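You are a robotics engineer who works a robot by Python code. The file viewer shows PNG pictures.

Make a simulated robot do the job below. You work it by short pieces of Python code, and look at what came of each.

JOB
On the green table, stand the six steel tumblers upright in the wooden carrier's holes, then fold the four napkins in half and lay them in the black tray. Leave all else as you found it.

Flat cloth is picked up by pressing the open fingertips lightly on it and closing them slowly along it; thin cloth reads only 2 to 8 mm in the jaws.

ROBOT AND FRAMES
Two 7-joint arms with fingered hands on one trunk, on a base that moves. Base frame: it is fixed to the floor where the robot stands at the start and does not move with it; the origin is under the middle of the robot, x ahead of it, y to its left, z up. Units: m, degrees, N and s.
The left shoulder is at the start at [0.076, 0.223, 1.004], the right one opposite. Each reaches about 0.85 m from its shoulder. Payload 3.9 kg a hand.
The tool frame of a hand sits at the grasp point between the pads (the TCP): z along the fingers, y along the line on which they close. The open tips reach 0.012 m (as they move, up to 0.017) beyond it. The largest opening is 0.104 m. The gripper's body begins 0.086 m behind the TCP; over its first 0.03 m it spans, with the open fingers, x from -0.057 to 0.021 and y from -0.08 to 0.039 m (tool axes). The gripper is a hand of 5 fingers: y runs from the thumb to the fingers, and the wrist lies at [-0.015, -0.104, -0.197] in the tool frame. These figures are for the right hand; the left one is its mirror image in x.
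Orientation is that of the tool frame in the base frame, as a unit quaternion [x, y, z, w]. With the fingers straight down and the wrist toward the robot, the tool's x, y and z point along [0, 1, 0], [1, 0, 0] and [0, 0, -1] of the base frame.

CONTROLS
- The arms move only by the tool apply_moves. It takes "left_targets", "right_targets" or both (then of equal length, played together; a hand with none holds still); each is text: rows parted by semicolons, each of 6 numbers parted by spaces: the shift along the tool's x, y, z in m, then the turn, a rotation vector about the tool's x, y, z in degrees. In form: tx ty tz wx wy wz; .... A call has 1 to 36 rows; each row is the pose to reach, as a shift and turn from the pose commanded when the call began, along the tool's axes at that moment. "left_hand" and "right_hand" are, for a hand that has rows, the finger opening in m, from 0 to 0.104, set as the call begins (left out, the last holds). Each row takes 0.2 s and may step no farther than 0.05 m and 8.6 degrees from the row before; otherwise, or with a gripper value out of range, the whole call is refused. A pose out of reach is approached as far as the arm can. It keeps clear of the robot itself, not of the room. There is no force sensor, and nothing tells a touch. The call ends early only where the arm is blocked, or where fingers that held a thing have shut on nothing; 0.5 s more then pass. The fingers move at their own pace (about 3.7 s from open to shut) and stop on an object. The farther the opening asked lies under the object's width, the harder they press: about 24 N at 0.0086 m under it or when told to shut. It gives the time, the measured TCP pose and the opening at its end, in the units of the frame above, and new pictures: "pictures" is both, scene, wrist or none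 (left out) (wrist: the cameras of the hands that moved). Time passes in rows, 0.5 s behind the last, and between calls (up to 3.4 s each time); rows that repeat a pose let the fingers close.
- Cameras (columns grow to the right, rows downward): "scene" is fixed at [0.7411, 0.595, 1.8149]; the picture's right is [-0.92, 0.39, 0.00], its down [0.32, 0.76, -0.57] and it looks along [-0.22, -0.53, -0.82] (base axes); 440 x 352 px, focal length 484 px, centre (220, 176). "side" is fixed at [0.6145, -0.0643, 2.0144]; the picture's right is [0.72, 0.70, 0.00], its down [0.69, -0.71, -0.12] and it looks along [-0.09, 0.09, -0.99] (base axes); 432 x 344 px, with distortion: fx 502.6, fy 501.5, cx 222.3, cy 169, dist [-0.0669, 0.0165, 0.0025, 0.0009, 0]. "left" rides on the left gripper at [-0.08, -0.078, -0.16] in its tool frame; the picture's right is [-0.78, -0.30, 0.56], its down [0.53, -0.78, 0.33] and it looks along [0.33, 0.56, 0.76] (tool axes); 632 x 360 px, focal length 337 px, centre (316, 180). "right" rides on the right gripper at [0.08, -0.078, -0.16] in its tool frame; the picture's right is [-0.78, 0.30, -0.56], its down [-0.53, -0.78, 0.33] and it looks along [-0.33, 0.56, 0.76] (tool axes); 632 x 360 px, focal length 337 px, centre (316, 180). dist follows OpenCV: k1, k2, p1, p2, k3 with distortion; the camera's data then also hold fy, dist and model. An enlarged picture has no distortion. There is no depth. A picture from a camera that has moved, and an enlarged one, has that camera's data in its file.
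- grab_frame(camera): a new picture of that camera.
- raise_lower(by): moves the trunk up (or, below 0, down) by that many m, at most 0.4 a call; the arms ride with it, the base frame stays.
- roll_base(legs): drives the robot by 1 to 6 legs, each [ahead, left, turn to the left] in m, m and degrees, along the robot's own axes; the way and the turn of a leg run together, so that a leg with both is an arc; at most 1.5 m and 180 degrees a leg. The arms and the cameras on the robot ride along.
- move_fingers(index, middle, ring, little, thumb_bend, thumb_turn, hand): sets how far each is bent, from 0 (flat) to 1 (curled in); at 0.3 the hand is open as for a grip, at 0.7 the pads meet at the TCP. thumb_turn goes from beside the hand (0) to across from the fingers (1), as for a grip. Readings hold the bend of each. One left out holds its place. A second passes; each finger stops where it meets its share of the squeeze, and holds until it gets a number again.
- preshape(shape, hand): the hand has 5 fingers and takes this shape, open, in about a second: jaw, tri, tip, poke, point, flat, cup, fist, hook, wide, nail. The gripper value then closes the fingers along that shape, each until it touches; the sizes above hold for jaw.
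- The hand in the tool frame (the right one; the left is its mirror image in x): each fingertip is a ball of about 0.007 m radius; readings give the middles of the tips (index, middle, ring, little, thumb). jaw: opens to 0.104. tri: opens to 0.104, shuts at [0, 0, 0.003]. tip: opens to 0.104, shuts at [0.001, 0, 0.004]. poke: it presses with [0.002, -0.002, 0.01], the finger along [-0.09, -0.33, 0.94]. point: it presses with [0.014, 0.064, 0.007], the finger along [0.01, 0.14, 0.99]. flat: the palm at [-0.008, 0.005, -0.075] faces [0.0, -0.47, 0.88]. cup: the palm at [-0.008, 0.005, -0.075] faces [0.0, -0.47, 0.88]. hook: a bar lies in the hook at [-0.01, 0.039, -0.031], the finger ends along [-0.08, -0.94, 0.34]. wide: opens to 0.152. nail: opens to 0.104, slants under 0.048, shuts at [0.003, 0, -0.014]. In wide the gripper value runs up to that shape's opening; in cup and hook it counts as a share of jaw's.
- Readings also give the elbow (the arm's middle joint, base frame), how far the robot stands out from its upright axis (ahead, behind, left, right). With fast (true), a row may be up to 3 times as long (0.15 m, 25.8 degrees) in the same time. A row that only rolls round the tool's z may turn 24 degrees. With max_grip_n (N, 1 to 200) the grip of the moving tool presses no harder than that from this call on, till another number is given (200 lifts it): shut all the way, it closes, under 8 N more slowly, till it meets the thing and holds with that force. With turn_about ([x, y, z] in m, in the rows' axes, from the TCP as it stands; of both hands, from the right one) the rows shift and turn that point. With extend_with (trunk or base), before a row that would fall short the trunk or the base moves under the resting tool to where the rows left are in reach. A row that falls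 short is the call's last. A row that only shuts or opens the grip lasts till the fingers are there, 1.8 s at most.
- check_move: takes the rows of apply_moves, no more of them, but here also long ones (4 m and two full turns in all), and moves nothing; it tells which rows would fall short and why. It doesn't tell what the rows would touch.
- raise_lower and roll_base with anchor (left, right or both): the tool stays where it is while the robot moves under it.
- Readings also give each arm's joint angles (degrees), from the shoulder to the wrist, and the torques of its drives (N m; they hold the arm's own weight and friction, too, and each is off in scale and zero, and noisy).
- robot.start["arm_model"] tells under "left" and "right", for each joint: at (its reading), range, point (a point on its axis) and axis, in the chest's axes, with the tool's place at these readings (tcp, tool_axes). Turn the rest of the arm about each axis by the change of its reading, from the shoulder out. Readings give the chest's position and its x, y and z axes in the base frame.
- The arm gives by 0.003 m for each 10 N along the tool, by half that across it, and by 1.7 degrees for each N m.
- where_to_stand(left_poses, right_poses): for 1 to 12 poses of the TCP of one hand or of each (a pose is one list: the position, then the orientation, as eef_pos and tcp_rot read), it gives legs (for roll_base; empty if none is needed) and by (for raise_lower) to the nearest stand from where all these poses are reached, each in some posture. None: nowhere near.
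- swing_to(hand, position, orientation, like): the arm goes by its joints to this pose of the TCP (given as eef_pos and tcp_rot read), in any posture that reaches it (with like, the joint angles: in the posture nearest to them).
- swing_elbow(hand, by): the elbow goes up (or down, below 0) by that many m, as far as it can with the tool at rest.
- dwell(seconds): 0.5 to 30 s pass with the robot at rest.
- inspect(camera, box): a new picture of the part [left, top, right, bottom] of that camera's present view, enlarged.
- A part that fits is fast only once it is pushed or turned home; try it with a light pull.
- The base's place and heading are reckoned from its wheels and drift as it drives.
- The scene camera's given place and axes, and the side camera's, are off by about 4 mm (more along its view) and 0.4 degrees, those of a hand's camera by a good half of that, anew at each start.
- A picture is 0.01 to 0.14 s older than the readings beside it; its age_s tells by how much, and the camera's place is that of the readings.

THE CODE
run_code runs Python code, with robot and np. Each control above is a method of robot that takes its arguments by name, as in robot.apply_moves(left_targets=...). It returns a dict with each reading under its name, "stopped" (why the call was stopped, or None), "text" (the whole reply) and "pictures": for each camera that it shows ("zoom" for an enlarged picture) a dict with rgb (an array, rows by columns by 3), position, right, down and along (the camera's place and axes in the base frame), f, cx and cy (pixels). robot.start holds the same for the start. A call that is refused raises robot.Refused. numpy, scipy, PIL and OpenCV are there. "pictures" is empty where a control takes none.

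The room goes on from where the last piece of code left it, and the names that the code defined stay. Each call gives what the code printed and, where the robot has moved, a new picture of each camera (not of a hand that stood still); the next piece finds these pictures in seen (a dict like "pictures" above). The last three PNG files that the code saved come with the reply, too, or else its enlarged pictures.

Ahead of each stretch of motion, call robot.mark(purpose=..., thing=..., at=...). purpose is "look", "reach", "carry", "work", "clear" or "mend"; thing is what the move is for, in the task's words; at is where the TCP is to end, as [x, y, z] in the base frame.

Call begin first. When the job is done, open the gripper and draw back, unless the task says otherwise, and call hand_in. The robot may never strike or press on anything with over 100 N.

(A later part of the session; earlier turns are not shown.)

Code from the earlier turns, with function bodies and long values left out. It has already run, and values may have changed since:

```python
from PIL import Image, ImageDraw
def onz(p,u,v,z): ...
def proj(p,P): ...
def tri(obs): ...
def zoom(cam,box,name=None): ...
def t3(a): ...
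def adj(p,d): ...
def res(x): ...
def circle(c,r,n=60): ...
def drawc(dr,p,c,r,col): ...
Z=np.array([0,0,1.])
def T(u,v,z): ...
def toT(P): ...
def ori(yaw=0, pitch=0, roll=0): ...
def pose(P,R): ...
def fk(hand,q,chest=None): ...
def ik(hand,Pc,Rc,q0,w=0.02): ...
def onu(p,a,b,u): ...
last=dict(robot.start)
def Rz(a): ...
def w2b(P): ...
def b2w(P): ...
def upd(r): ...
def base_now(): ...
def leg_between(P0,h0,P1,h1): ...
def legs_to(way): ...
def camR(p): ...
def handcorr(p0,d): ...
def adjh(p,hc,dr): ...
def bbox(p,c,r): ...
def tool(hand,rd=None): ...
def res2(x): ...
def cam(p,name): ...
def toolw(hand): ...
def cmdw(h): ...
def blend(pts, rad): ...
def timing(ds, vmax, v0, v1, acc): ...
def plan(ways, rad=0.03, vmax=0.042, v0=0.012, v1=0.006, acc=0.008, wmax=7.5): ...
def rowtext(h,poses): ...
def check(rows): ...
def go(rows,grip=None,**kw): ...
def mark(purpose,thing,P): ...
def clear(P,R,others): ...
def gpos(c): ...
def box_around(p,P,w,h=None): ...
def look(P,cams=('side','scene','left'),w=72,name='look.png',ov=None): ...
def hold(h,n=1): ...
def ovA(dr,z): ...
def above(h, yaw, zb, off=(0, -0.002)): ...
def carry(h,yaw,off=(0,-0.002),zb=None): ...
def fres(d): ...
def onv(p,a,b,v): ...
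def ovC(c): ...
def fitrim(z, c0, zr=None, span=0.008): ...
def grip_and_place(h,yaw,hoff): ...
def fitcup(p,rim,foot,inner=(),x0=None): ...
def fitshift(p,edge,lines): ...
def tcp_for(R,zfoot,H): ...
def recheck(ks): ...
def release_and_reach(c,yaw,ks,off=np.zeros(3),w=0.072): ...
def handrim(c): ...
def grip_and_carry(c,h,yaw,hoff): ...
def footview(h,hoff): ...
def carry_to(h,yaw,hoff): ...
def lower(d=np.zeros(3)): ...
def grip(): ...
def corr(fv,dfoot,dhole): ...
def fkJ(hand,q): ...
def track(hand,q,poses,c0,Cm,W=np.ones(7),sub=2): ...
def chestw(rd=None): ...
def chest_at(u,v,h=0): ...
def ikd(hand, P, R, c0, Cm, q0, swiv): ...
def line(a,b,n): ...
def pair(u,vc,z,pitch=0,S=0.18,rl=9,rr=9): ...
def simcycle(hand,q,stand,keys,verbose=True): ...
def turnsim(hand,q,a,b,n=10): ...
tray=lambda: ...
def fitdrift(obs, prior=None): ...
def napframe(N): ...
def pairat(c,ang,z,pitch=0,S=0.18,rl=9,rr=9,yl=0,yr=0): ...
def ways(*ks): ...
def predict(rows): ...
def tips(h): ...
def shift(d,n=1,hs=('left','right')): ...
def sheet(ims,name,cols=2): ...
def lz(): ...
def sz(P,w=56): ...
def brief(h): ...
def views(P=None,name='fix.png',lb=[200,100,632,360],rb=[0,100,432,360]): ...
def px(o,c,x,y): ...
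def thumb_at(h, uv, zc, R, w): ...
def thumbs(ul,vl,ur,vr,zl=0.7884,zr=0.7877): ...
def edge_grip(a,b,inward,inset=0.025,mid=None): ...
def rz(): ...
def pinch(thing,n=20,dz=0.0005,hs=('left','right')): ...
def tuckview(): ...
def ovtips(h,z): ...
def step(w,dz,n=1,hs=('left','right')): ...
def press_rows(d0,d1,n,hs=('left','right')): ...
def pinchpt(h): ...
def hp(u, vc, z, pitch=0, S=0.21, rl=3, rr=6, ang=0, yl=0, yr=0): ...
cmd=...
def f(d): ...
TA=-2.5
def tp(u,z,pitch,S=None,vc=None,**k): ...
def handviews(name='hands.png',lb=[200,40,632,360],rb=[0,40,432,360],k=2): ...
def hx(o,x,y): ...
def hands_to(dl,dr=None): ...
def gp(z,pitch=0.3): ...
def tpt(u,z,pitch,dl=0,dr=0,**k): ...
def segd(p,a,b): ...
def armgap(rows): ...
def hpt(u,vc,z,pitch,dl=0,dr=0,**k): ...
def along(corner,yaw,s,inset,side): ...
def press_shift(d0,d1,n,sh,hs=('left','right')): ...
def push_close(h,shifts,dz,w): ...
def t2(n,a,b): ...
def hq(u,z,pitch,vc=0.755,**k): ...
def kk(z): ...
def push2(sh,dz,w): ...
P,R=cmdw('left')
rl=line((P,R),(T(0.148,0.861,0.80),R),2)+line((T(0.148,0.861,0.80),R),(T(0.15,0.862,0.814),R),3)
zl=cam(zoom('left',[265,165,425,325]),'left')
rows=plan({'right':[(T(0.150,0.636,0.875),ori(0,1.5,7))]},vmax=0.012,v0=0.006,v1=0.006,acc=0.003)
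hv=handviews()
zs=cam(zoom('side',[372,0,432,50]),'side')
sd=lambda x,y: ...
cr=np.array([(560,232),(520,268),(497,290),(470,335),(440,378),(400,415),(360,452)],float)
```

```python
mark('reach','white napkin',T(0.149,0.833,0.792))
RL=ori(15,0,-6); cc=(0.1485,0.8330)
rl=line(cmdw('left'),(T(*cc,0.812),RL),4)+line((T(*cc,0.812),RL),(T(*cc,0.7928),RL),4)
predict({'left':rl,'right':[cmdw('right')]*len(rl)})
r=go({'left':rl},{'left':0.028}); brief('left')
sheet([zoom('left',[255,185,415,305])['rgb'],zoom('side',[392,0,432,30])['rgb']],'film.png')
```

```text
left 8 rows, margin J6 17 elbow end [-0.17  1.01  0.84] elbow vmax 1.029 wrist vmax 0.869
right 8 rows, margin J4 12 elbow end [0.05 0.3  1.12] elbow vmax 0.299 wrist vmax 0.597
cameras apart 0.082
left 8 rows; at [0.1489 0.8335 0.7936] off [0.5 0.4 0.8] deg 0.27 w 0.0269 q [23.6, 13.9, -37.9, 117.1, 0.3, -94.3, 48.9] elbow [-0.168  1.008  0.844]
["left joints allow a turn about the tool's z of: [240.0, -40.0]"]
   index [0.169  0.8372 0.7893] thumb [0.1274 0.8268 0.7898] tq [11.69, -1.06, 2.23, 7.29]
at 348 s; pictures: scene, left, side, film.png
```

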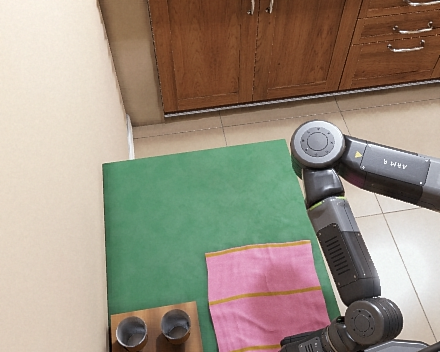

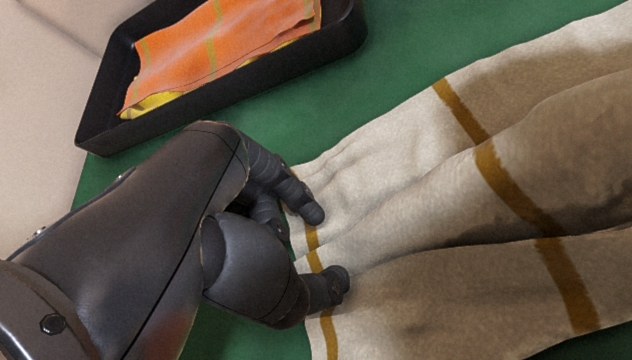

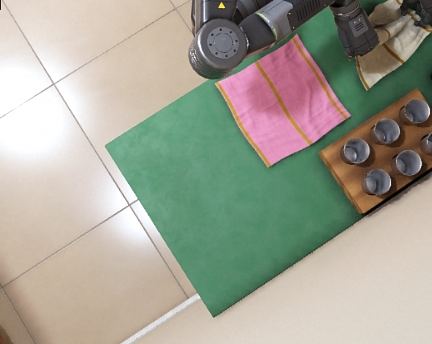

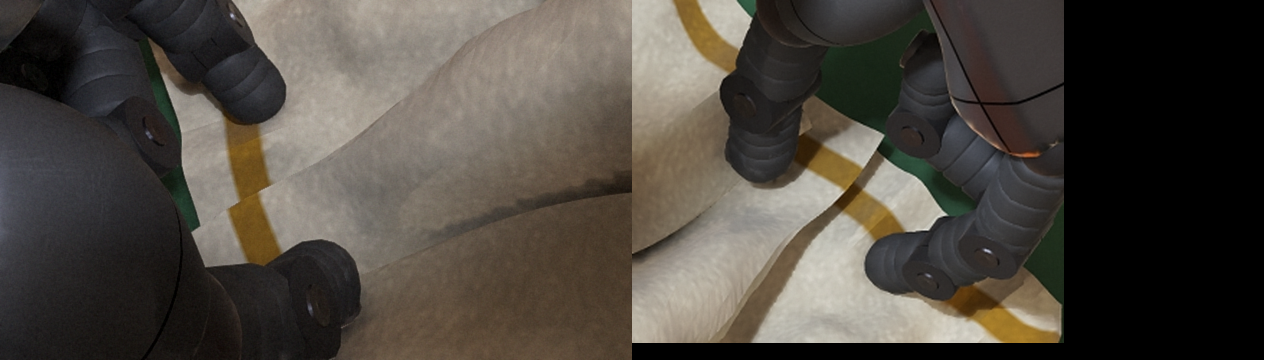

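```python
r=push_close('left',[-0.004,-0.008,-0.0105,-0.011,-0.011,-0.011],[0.0006,0.0008,0.001,0.0012,0.0013,0.0013],0); brief('left'); print(last['right_gripper_width'])
sheet([zoom('left',[255,185,415,305])['rgb'],zoom('side',[392,0,432,30])['rgb']],'film.png')
```

```text
left 6 rows; at [0.1388 0.8309 0.7937] off [1.1 0.5 1.4] deg 0.27 w 0.0 q [22.5, 14.1, -38.4, 118.9, -0.6, -95.2, 49.3] elbow [-0.175  1.008  0.842]
["left joints allow a turn about the tool's z of: [250.0, -40.0]"]
   index [0.1462 0.8298 0.7893] thumb [0.1323 0.828  0.7903] tq [9.7, -0.6, 1.61, 6.74]
0.0101
at 349 s; pictures: scene, left, side, film.png
```

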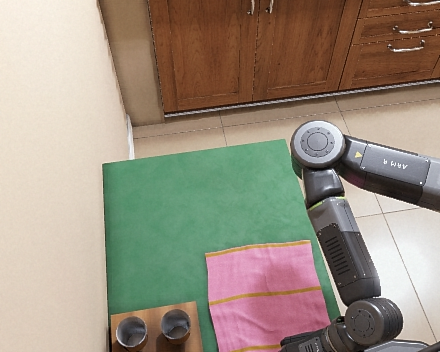

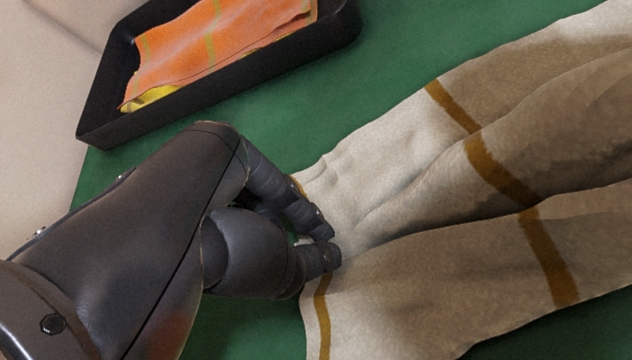

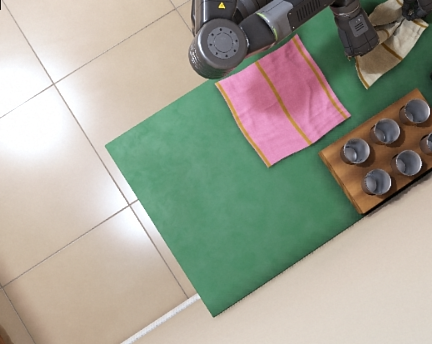

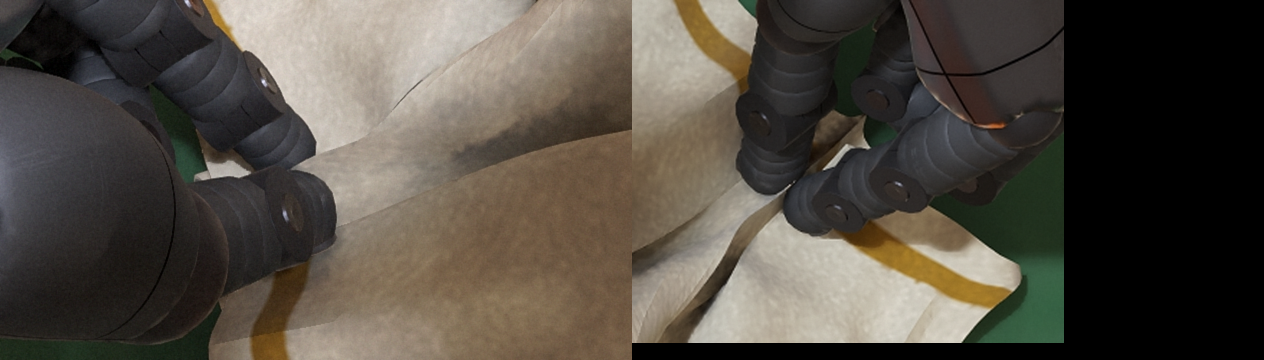

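```python
mark('work','white napkin',T(0.143,0.833,0.83))
rows=plan({'left':[(T(0.142,0.833,0.828),ori(10,0.5,-6))]},vmax=0.009,v0=0.003,v1=0.006,acc=0.002)
r=go(rows); brief('left')
sheet([zoom('left',[255,185,415,305])['rgb'],zoom('side',[382,0,432,40])['rgb']],'film.png')
```

```text
left 6 rows; at [0.1421 0.8331 0.8279] off [ 0.1  0.1 -0.1] deg 0.14 w 0.0 q [26.4, 15.1, -36.9, 121.9, 5.3, -98.3, 45.4] elbow [-0.156  1.017  0.851]
["left joints allow a turn about the tool's z of: [240.0, -30.0]"]
   index [0.1495 0.8314 0.8235] thumb [0.1355 0.8308 0.8244] tq [12.83, -0.54, 2.82, 6.74]
at 351 s; pictures: scene, left, side, film.png
```

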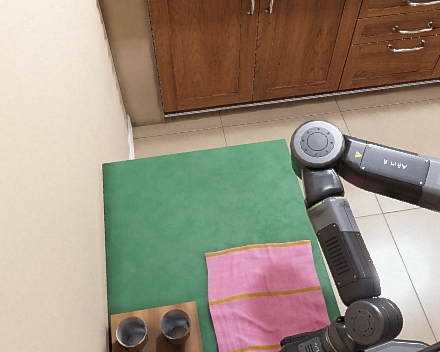

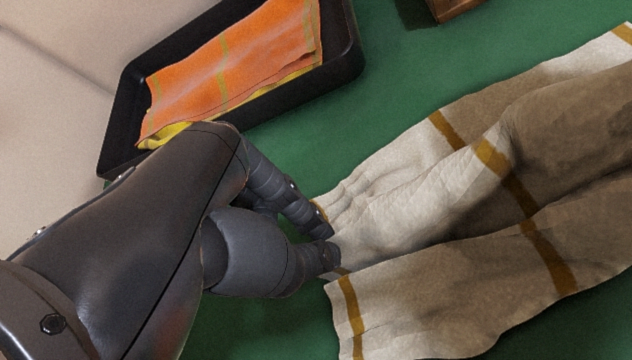

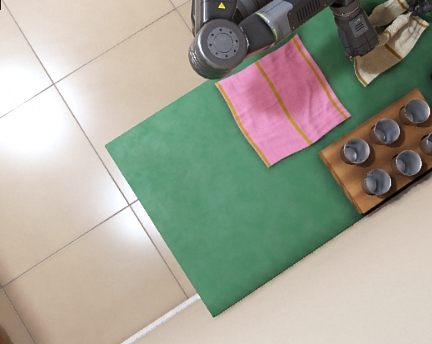

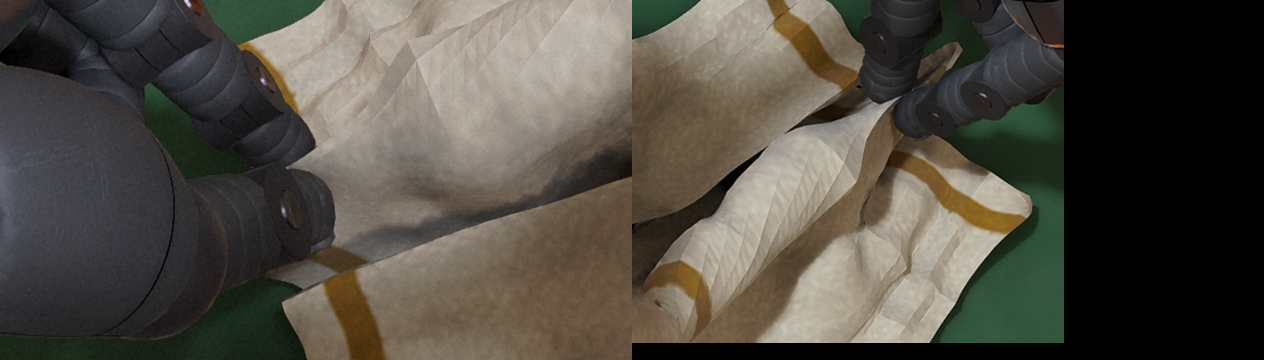

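```python
OFFP={h:toolw(h)[1].T@(T(*pinchpt(h))-toolw(h)[0]) for h in ('left','right')}; print(OFFP,pinchpt('left'),pinchpt('right'))
SS=0.207
k1=hp(0.16,0.738,0.895,2,S=0.203,rl=5,rr=7,ang=1,yl=3)
k2=hp(0.215,0.765,0.965,6,S=SS,rl=4,rr=7,ang=-1)
mark('work','white napkin',k2['right'][0])
rows=plan(ways(k1,k2),rad=0.03,vmax=0.016,v0=0.006,v1=0.006,acc=0.003)
predict(rows); ck=check(rows); print(ck)
if ck.startswith('every'):
    r=go(rows); brief('left');brief('right')
    hv=handviews()
    zs=cam(zoom('side',[352,0,432,80]),'side'); Image.fromarray(zs['rgb']).resize((zs['rgb'].shape[1]*2,zs['rgb'].shape[0]*2)).save('side.png')
```

```text
{'left': array([-0.0017, -0.0001,  0.0041]), 'right': array([ 0.0005, -0.0021,  0.0019])} [0.1425 0.8311 0.824 ] [0.148  0.637  0.8732]
left 13 rows, margin J6 10 elbow end [-0.06  1.03  0.92] elbow vmax 1.031 wrist vmax 0.901
right 13 rows, margin J4 12 elbow end [0.07 0.32 1.17] elbow vmax 0.322 wrist vmax 0.624
cameras apart 0.063
every row is in reach
left 13 rows; at [0.2173 0.8703 0.9689] off [ 0.7 -0.3 -0.1] deg 0.24 w 0.0 q [48.1, 14.3, -26.3, 114.6, 22.8, -104.4, 29.6] elbow [-0.058  1.03   0.924]
right 13 rows; at [0.2155 0.6613 0.9673] off [0.5 0.5 0.3] deg 0.26 w 0.0101 q [100.9, 40.6, -95.9, 122.4, -129.6, 82.1, -82.8] elbow [0.067 0.324 1.17 ]
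["left joints allow a turn about the tool's z of: [210.0, -30.0]", "right joints allow a turn about the tool's z of: [290.0, -60.0]"]
   index [0.2245 0.8674 0.9651] thumb [0.2104 0.8699 0.964 ] tq [17.22, -0.12, 3.11, 5.7]
   index [0.2213 0.6627 0.9662] thumb [0.2057 0.6615 0.9645] tq [14.38, -1.27, 6.25, -0.1]
at 355 s; pictures: scene, right, left, side, hands.png, side.png
```

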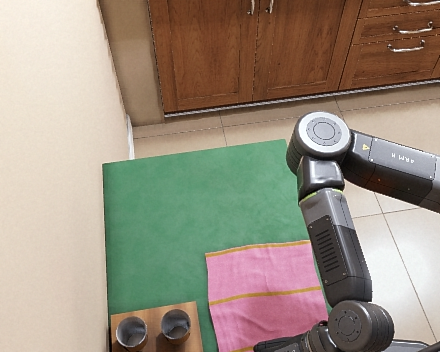

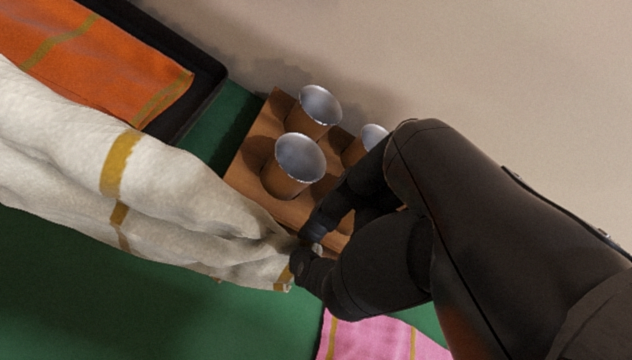

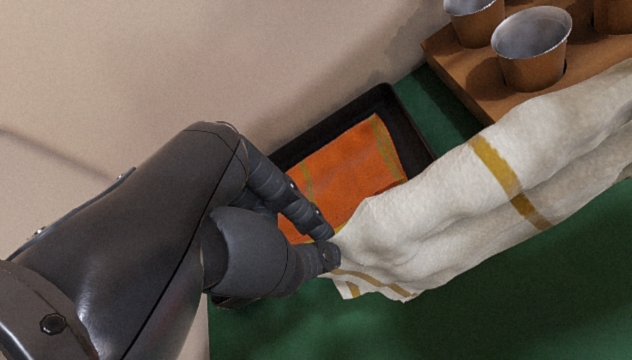

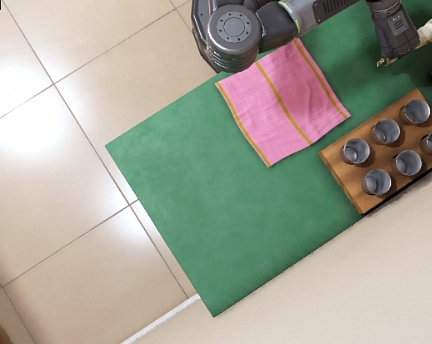

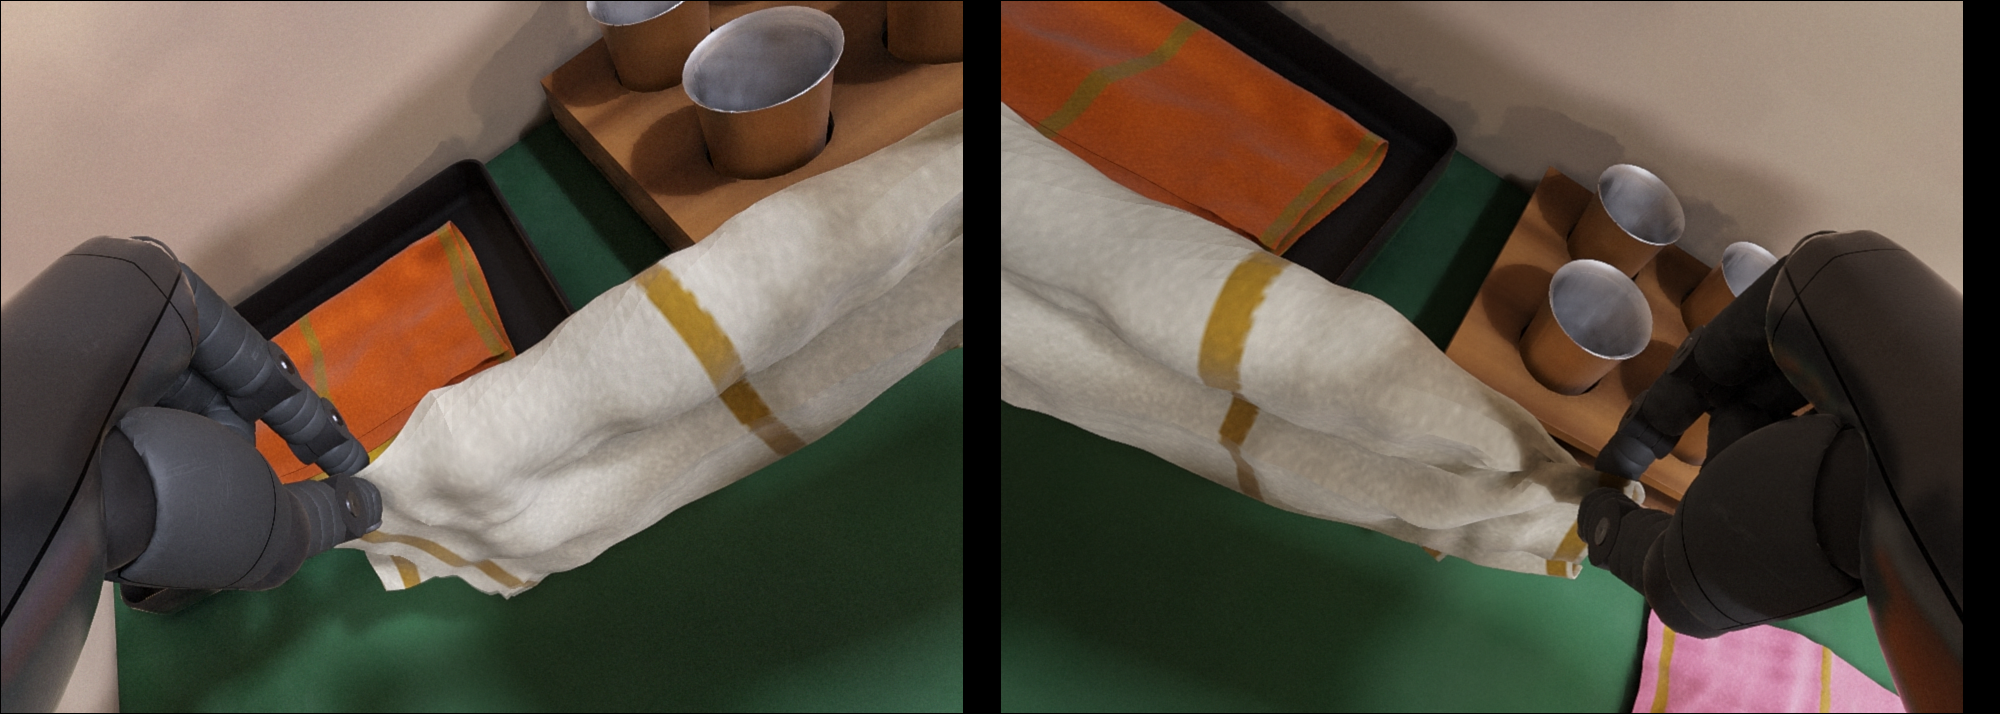

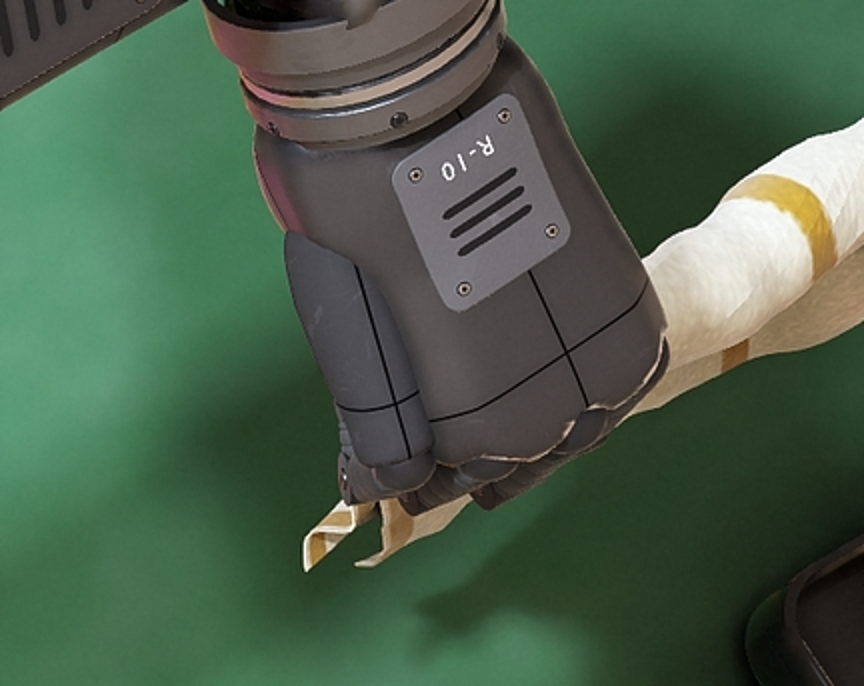

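```python
sd=lambda x,y:(zs,x/2,y/2)
t2('near mid sil',hx(hv,795,450),hx(hv,1250,497))
t2('crease',hx(hv,732,388),hx(hv,1243,398))
t2('top',hx(hv,650,268),hx(hv,1268,256))
t2('R far?',hx(hv,1440,560),sd(356,566))
t2('R near?',hx(hv,1440,560),sd(306,572))
t2('R kink',hx(hv,1578,577),sd(306,572)); t2('R kink2',hx(hv,1578,577),sd(303,540)); t2('R kink3',hx(hv,1578,577),sd(340,503))
for z in (0.83,0.85,0.87,0.89): print(z,np.round(toT(onz(*hx(hv,388,590),z)),3),np.round(toT(onz(*hx(hv,508,598),z)),3),np.round(toT(onz(*sd(306,572),z)),3),np.round(toT(onz(*sd(356,566),z)),3),np.round(toT(onz(*sd(733,367),z)),3))
a=zoom('left',[315,240,435,320])['rgb']; b=zoom('right',[195,235,315,315])['rgb']; c_=zoom('side',[372,52,396,72])['rgb']
S_=Image.new('RGB',(1300,1080)); S_.paste(Image.fromarray(a),(0,0)); S_.paste(Image.fromarray(b),(640,0)); S_.paste(Image.fromarray(c_).resize((c_.shape[1]*2,c_.shape[0]*2)),(0,380)); S_.save('film.png')
```

```text
near mid sil [0.2003 0.7541 0.8721] [0.0012, 0.0012]
crease [0.2089 0.7653 0.9215] [0.0003, 0.0003]
top [0.2238 0.7708 0.9722] [0.0011, 0.0011]
R far? [0.2195 0.6805 0.8306] [0.0007, 0.0007]
R near? [0.217  0.6756 0.8213] [0.0058, 0.0058]
R kink [0.2174 0.6399 0.888 ] [0.0028, 0.0028]
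R kink2 [0.2121 0.6419 0.8963] [0.0006, 0.0006]
R kink3 [0.2087 0.6484 0.9109] [0.003, 0.003]
0.83 [0.239 0.925 0.83 ] [0.212 0.873 0.83 ] [0.213 0.668 0.83 ] [0.22  0.681 0.83 ] [0.231 0.81  0.83 ]
0.85 [0.231 0.917 0.85 ] [0.206 0.868 0.85 ] [0.216 0.659 0.85 ] [0.222 0.672 0.85 ] [0.233 0.799 0.85 ]
0.87 [0.223 0.908 0.87 ] [0.2   0.863 0.87 ] [0.218 0.65  0.87 ] [0.224 0.663 0.87 ] [0.235 0.787 0.87 ]
0.89 [0.215 0.9   0.89 ] [0.194 0.858 0.89 ] [0.22  0.641 0.89 ] [0.226 0.653 0.89 ] [0.237 0.776 0.89 ]
at 355 s; pictures: film.png
```

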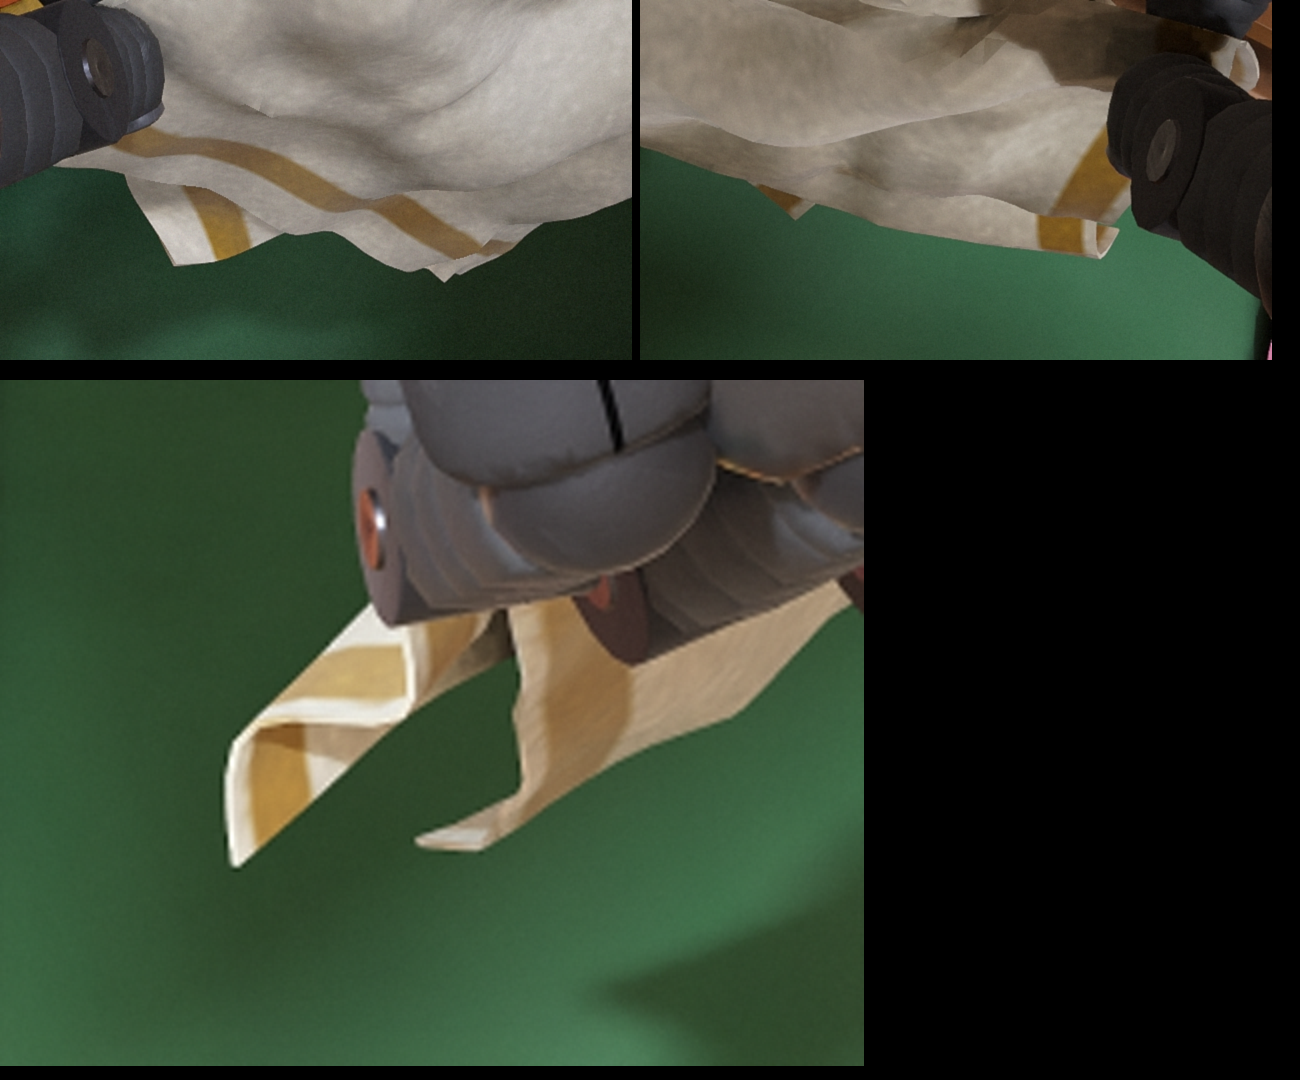

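```python
def wp(u,zl,zr,pitch,vc=0.922,S=None):
    S=S or np.sqrt(SS**2-(zl-zr)**2); o=hp(u,vc,0.9,pitch,S=S,rl=3,rr=8,ang=TA)
    return {'left':(o['left'][0]+(zl-0.9)*Z,o['left'][1]),'right':(o['right'][0]+(zr-0.9)*Z,o['right'][1])}
ks=[wp(0.262,0.945,0.958,7,vc=0.90),wp(0.30,0.934,0.948,7),wp(0.338,0.920,0.933,6)]
rows=plan(ways(*ks),rad=0.025,vmax=0.02,v0=0.008,v1=0.005,acc=0.004)
predict(rows); print(check(rows))
```

```text
left 14 rows, margin J6 12 elbow end [-0.05  1.07  0.96] elbow vmax 1.090 wrist vmax 1.058
right 14 rows, margin J4 23 elbow end [0.11 0.5  1.14] elbow vmax 0.496 wrist vmax 0.781
cameras apart 0.074
every row is in reach
at 355 s; pictures: scene, side
```

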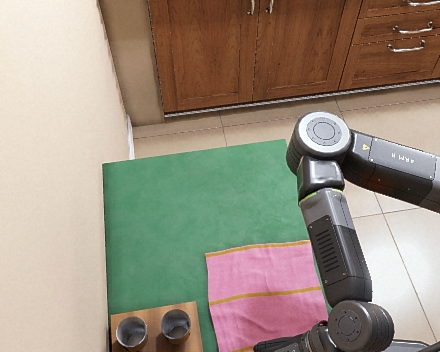

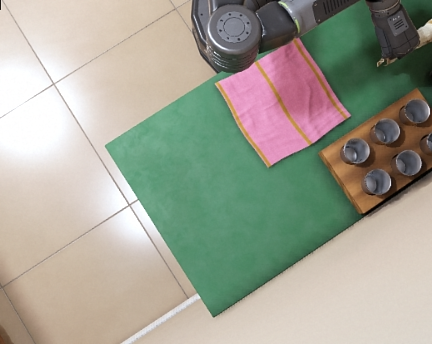

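```python
print(pinchpt('left'),pinchpt('right'))
print(cmd)
```

```text
[0.2175 0.8686 0.9646] [0.2135 0.6621 0.9653]
{'left': (array([0.6591, 0.6852, 0.969 ]), array([[ 0.2395,  0.9672,  0.0852],
       [ 0.9684, -0.2317, -0.0921],
       [-0.0694,  0.1045, -0.9921]])), 'right': (array([0.6125, 0.4807, 0.967 ]), array([[ 0.2188,  0.9672,  0.1293],
       [ 0.9682, -0.2317,  0.0943],
       [ 0.1212,  0.1045, -0.9871]]))}
at 355 s; pictures: none, as the robot has not moved
```

```python
ks=[wp(0.262,0.945,0.958,7,vc=0.90),wp(0.30,0.934,0.948,7),wp(0.338,0.920,0.933,6)]
print(ks[0])
hv=handviews()
a=robot.grab_frame(camera='scene'); b=robot.grab_frame(camera='side')
from PIL import Image
Image.fromarray(a['pictures']['scene']['rgb']).resize((880,704),Image.LANCZOS).save('sc.png')
Image.fromarray(b['pictures']['side']['rgb']).resize((864,688),Image.LANCZOS).save('sd.png')
```

```text
{'left': (array([0.7389, 0.807 , 0.949 ]), array([[ 0.273 ,  0.9564,  0.1033],
       [ 0.9606, -0.2652, -0.083 ],
       [-0.0519,  0.1219, -0.9912]])), 'right': (array([0.6853, 0.6048, 0.96  ]), array([[ 0.2483,  0.9564,  0.1535],
       [ 0.9588, -0.2652,  0.1019],
       [ 0.1381,  0.1219, -0.9829]]))}
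at 355 s; pictures: hands.png, sc.png, sd.png
```

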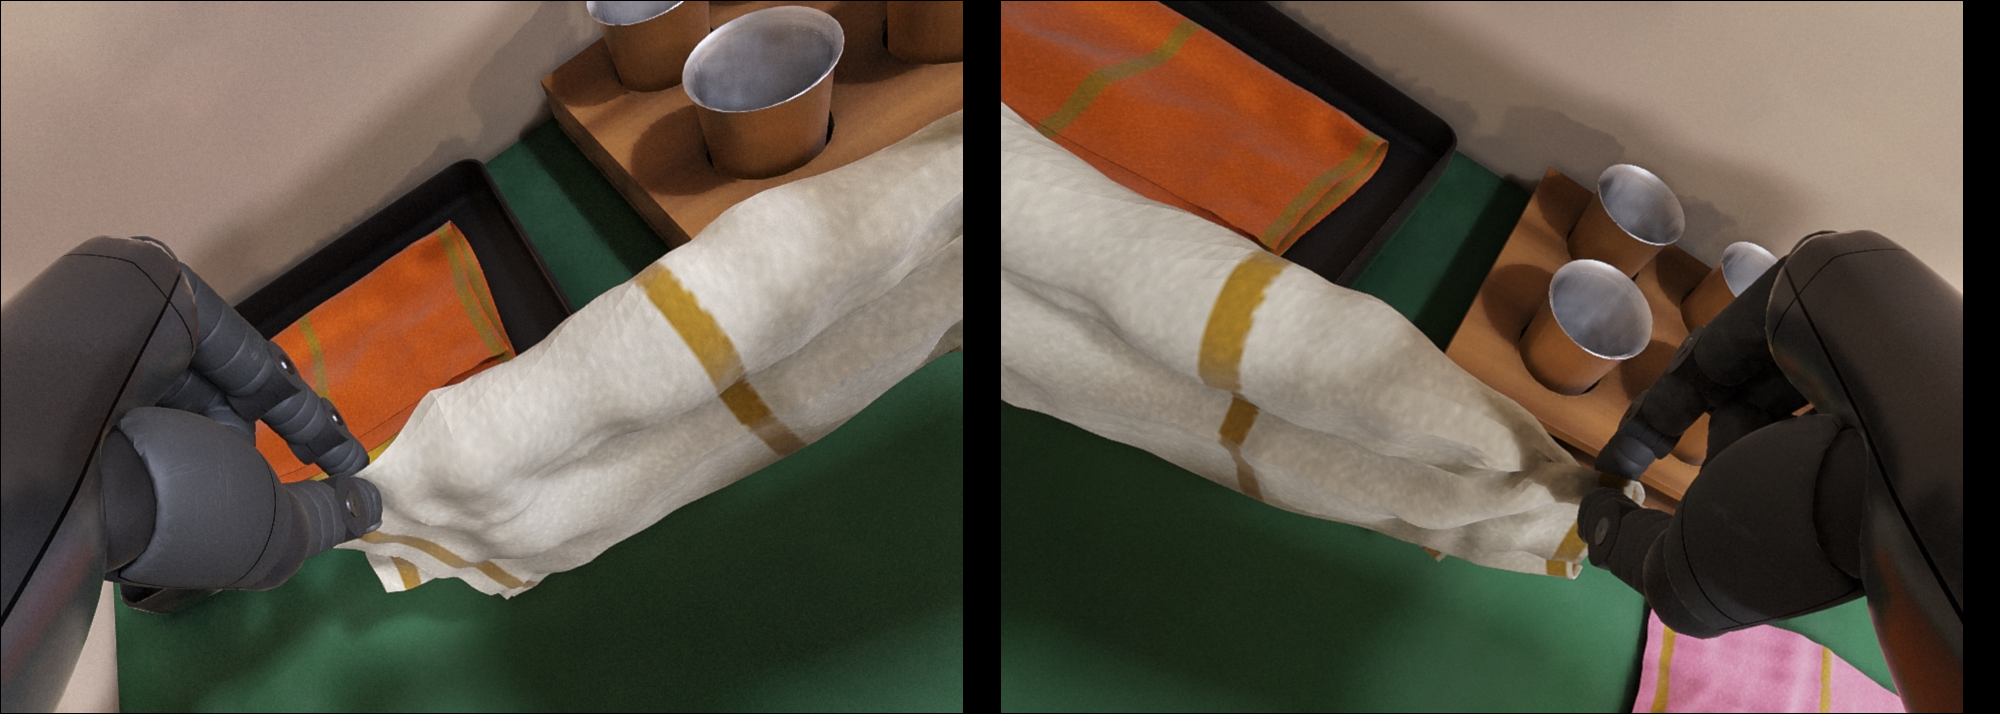

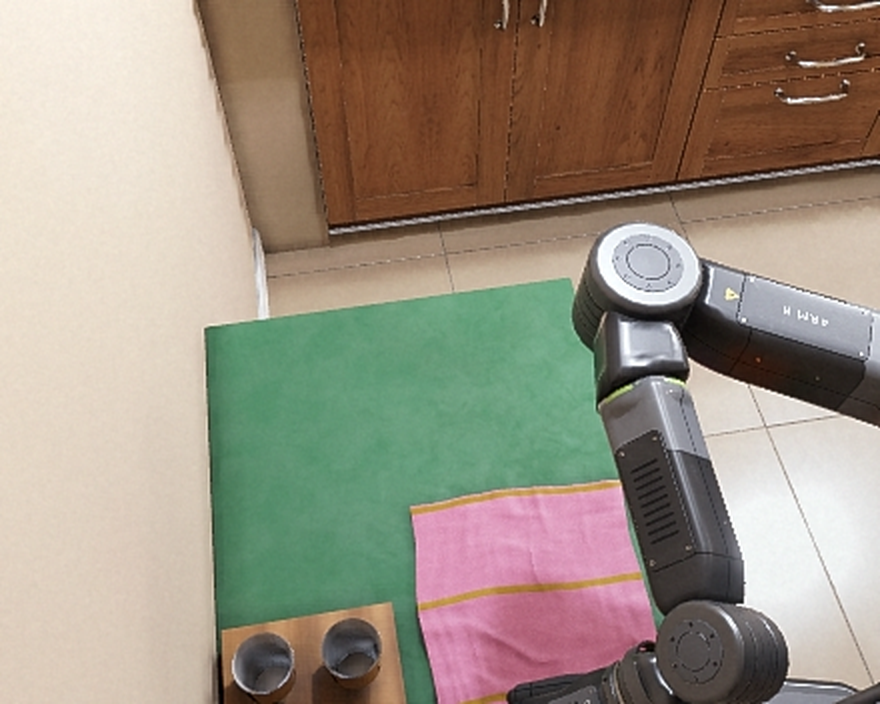

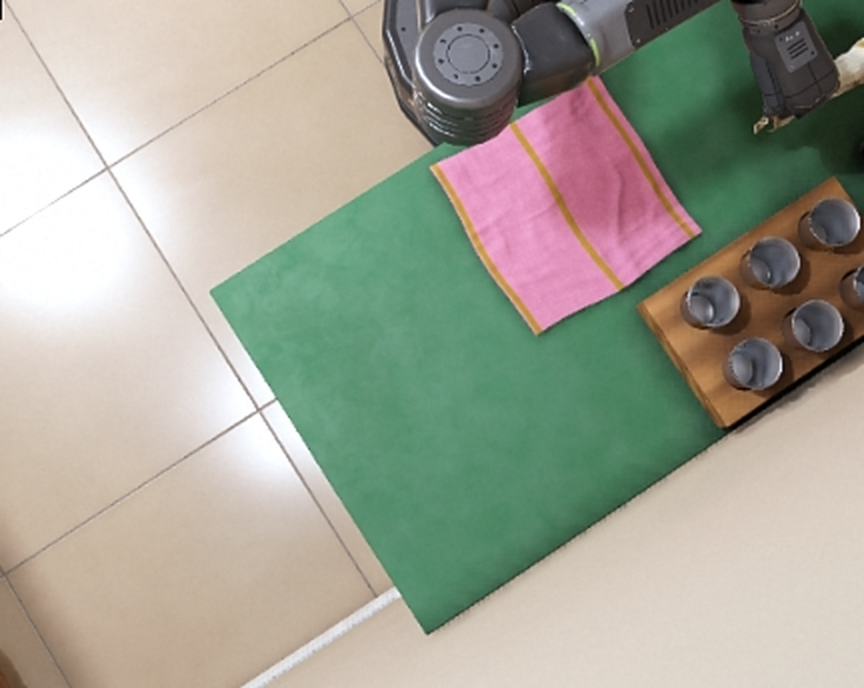

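```python
mark('carry','white napkin',T(0.338,1.025,0.92))
r=upd(robot.swing_elbow(hand='left',by=-0.03)); cmd['left']=tool('left')
print(r['stopped'], np.round(toT(b2w(last['left_elbow'])),3), last['left_gripper_width'], pinchpt('left'), last['left_joint angles'])
rows=plan(ways(*ks),vmax=0.025,acc=0.005)
predict(rows); print(check(rows)[:200])
```

```text
None [-0.062  0.966  0.901] 0.0 [0.2175 0.8689 0.9644] [43.5, 2.8, -16.6, 114.6, 11.4, -108.2, 16.4]
left 12 rows, margin J6 8 elbow end [-0.04  1.03  0.95] elbow vmax 1.036 wrist vmax 1.058
right 12 rows, margin J4 24 elbow end [0.11 0.5  1.14] elbow vmax 0.496 wrist vmax 0.781
cameras apart 0.074
every row is in reach
at 356 s; pictures: scene, side
```

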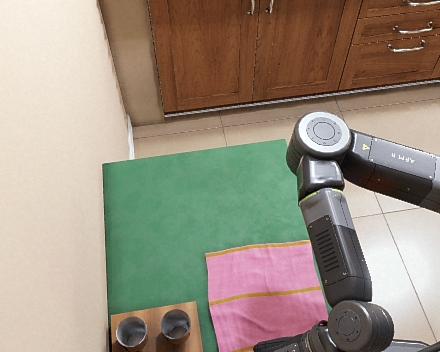

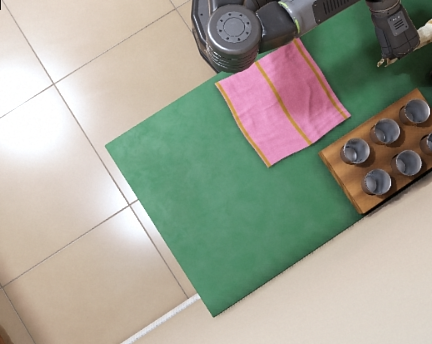

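```python
r=go(rows)
print(pinchpt('left'),pinchpt('right'))
hv=handviews()
```

```text
left 12 rows; at [0.342  1.0271 0.9239] off [-0.2  0.1 -0.1] deg 0.27 w 0.0 q [54.4, 18.7, -14.1, 77.5, 30.1, -80.5, 1.5] elbow [-0.045  1.06   0.958]
right 12 rows; at [0.3356 0.819  0.9346] off [ 0.5  1.1 -0.4] deg 0.25 w 0.0101 q [95.0, 9.5, -96.2, 76.5, -130.3, 70.9, -90.8] elbow [0.109 0.495 1.146]
["left joints allow a turn about the tool's z of: [70.0, -110.0]", "right joints allow a turn about the tool's z of: [70.0, -50.0]"]
[0.3422 1.0255 0.9195] [0.3337 0.8199 0.9326]
at 360 s; pictures: scene, right, left, side, hands.png
```

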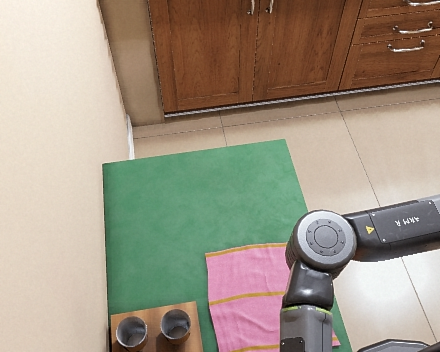

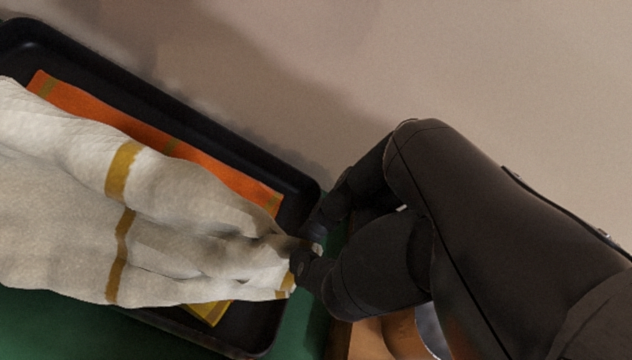

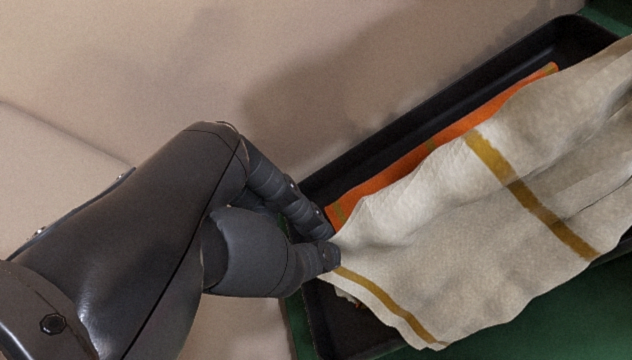

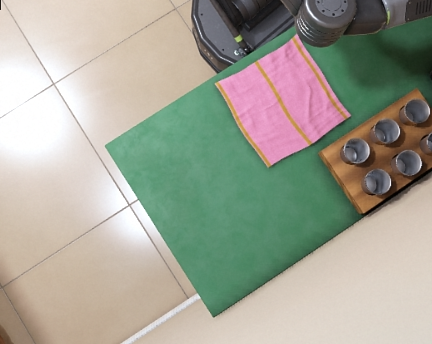

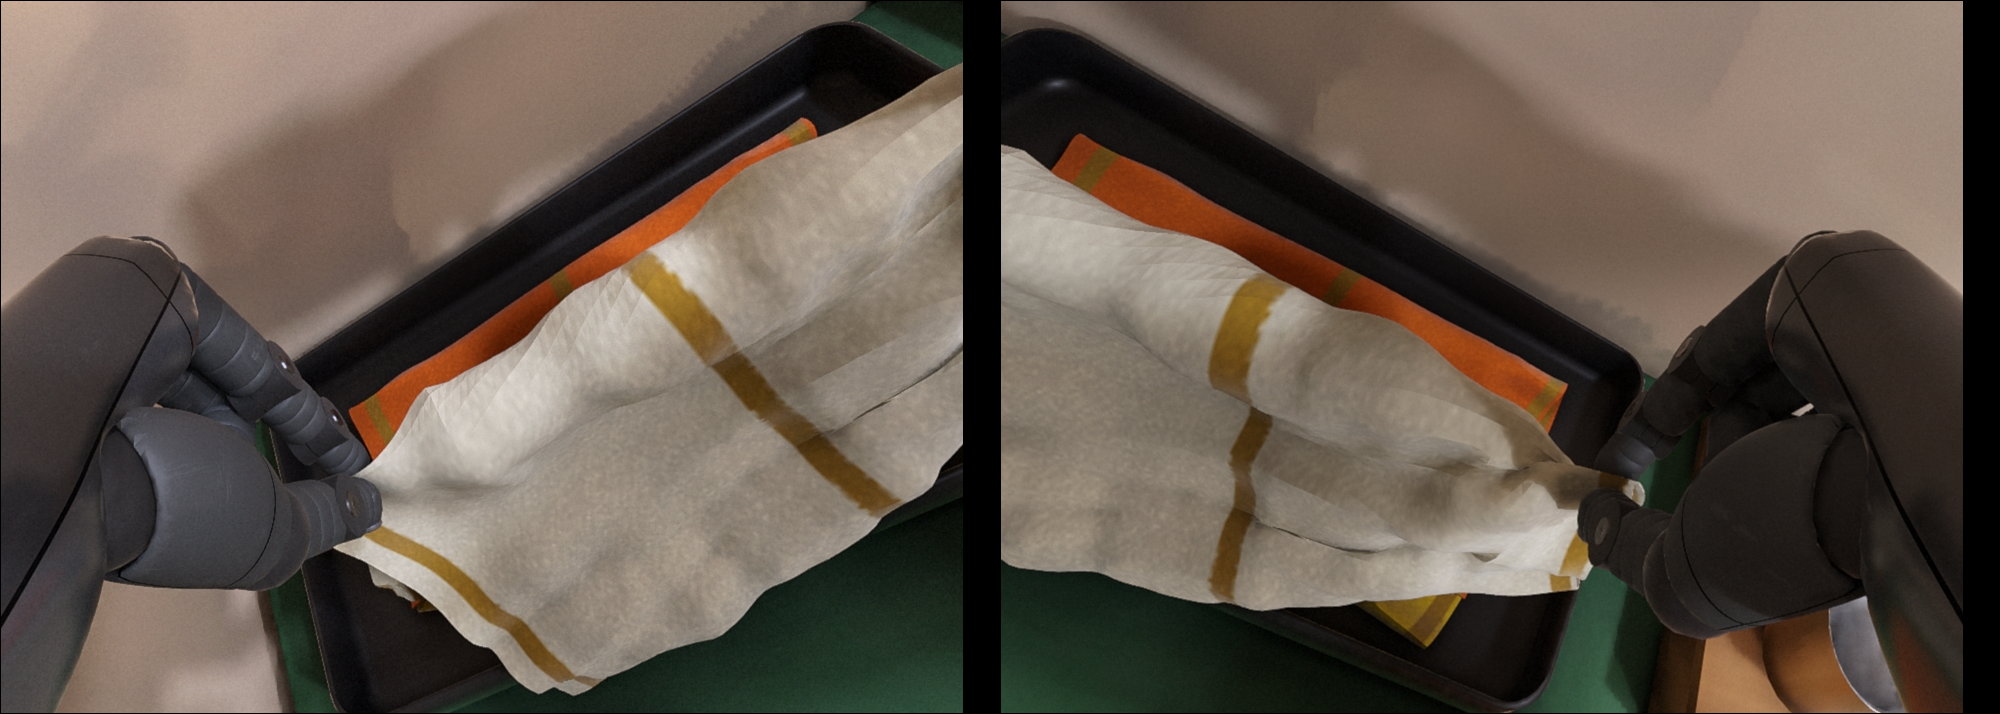

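```python
t2('near mid stripe end',hx(hv,890,510),hx(hv,1222,598))
t2('ridge mid',hx(hv,640,260),hx(hv,1262,280))
for z in (0.80,0.81,0.82,0.83):
    print(z,'near-left corner',np.round(toT(onz(*hx(hv,575,695),z)),3),'nl2',np.round(toT(onz(*hx(hv,540,694),z)),3),'far-left',np.round(toT(onz(*hx(hv,412,600),z)),3),'near-right',np.round(toT(onz(*hx(hv,1578,590),z)),3))
sheet([zoom('left',[320,240,520,360])['rgb'],zoom('right',[150,230,350,350])['rgb'],zoom('right',[0,200,200,360])['rgb'],zoom('left',[472,150,632,300])['rgb']],'film.png')
```

```text
near mid stripe end [0.293  0.9057 0.8332] [0.0008, 0.0008]
ridge mid [0.3455 0.9287 0.9322] [0.0008, 0.0008]
0.8 near-left corner [0.291 1.021 0.8  ] nl2 [0.296 1.033 0.8  ] far-left [0.351 1.068 0.8  ] near-right [0.351 0.777 0.8  ]
0.81 near-left corner [0.289 1.019 0.81 ] nl2 [0.294 1.03  0.81 ] far-left [0.347 1.064 0.81 ] near-right [0.347 0.78  0.81 ]
0.82 near-left corner [0.288 1.017 0.82 ] nl2 [0.292 1.028 0.82 ] far-left [0.343 1.06  0.82 ] near-right [0.344 0.784 0.82 ]
0.83 near-left corner [0.286 1.014 0.83 ] nl2 [0.291 1.025 0.83 ] far-left [0.339 1.056 0.83 ] near-right [0.34  0.788 0.83 ]
at 360 s; pictures: film.png
```

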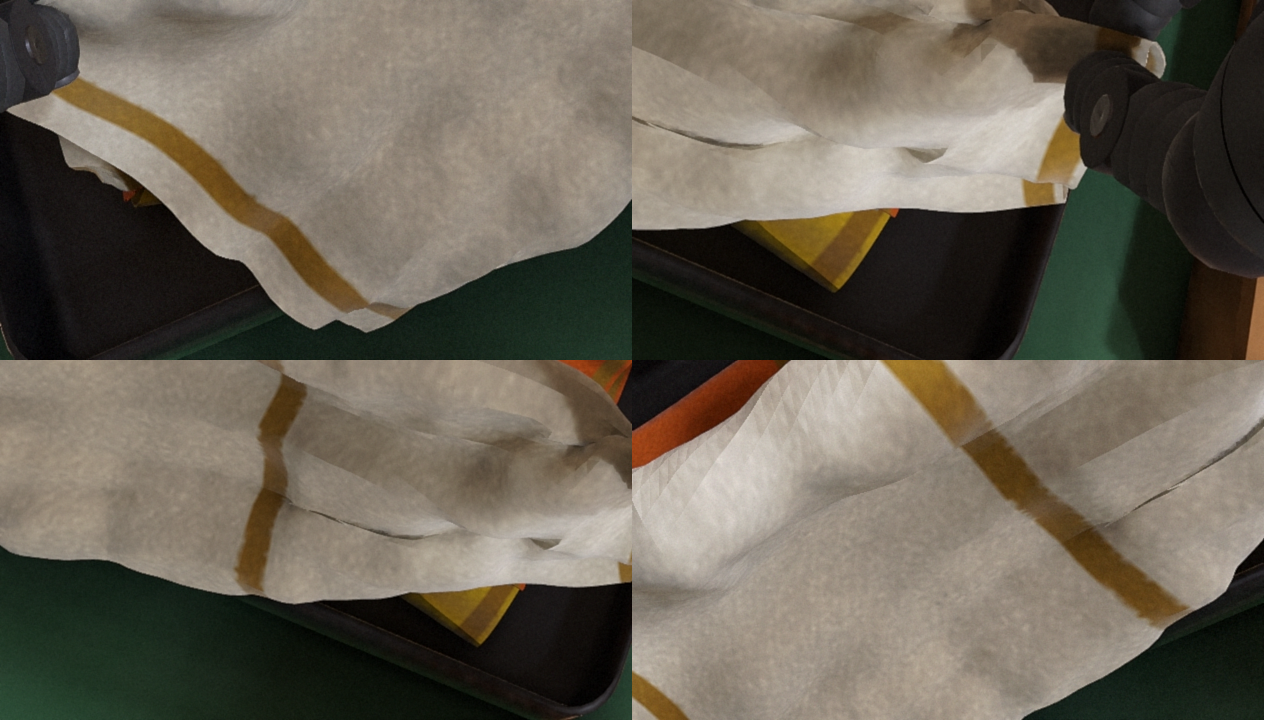

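```python
ks=[wp(0.356,0.922,0.931,7,vc=0.925)]
rows=plan(ways(*ks),vmax=0.01,v0=0.006,v1=0.005,acc=0.004)
predict(rows); print(check(rows)[:100])
mark('carry','white napkin',ks[-1]['left'][0])
r=go(rows)
print(pinchpt('left'),pinchpt('right'))
hv=handviews()
```

```text
left 3 rows, margin J6 36 elbow end [-0.03  1.06  0.97] elbow vmax 1.059 wrist vmax 1.061
right 3 rows, margin J2 31 elbow end [0.11 0.51 1.14] elbow vmax 0.505 wrist vmax 0.784
cameras apart 0.075
every row is in reach
left 3 rows; at [0.3602 1.0304 0.9256] off [ 0.1  0.2 -0.4] deg 0.33 w 0.0 q [56.7, 17.8, -14.4, 72.5, 30.1, -77.5, -0.2] elbow [-0.036  1.056  0.968]
right 3 rows; at [0.3535 0.8215 0.9324] off [ 0.3  0.6 -0.6] deg 0.33 w 0.0101 q [94.6, 7.9, -96.5, 71.7, -130.5, 68.7, -93.0] elbow [0.109 0.504 1.143]
["left joints allow a turn about the tool's z of: [60.0, -100.0]", "right joints allow a turn about the tool's z of: [60.0, -50.0]"]
[0.3604 1.0288 0.9212] [0.3516 0.8223 0.9304]
at 362 s; pictures: scene, right, left, side, hands.png
```

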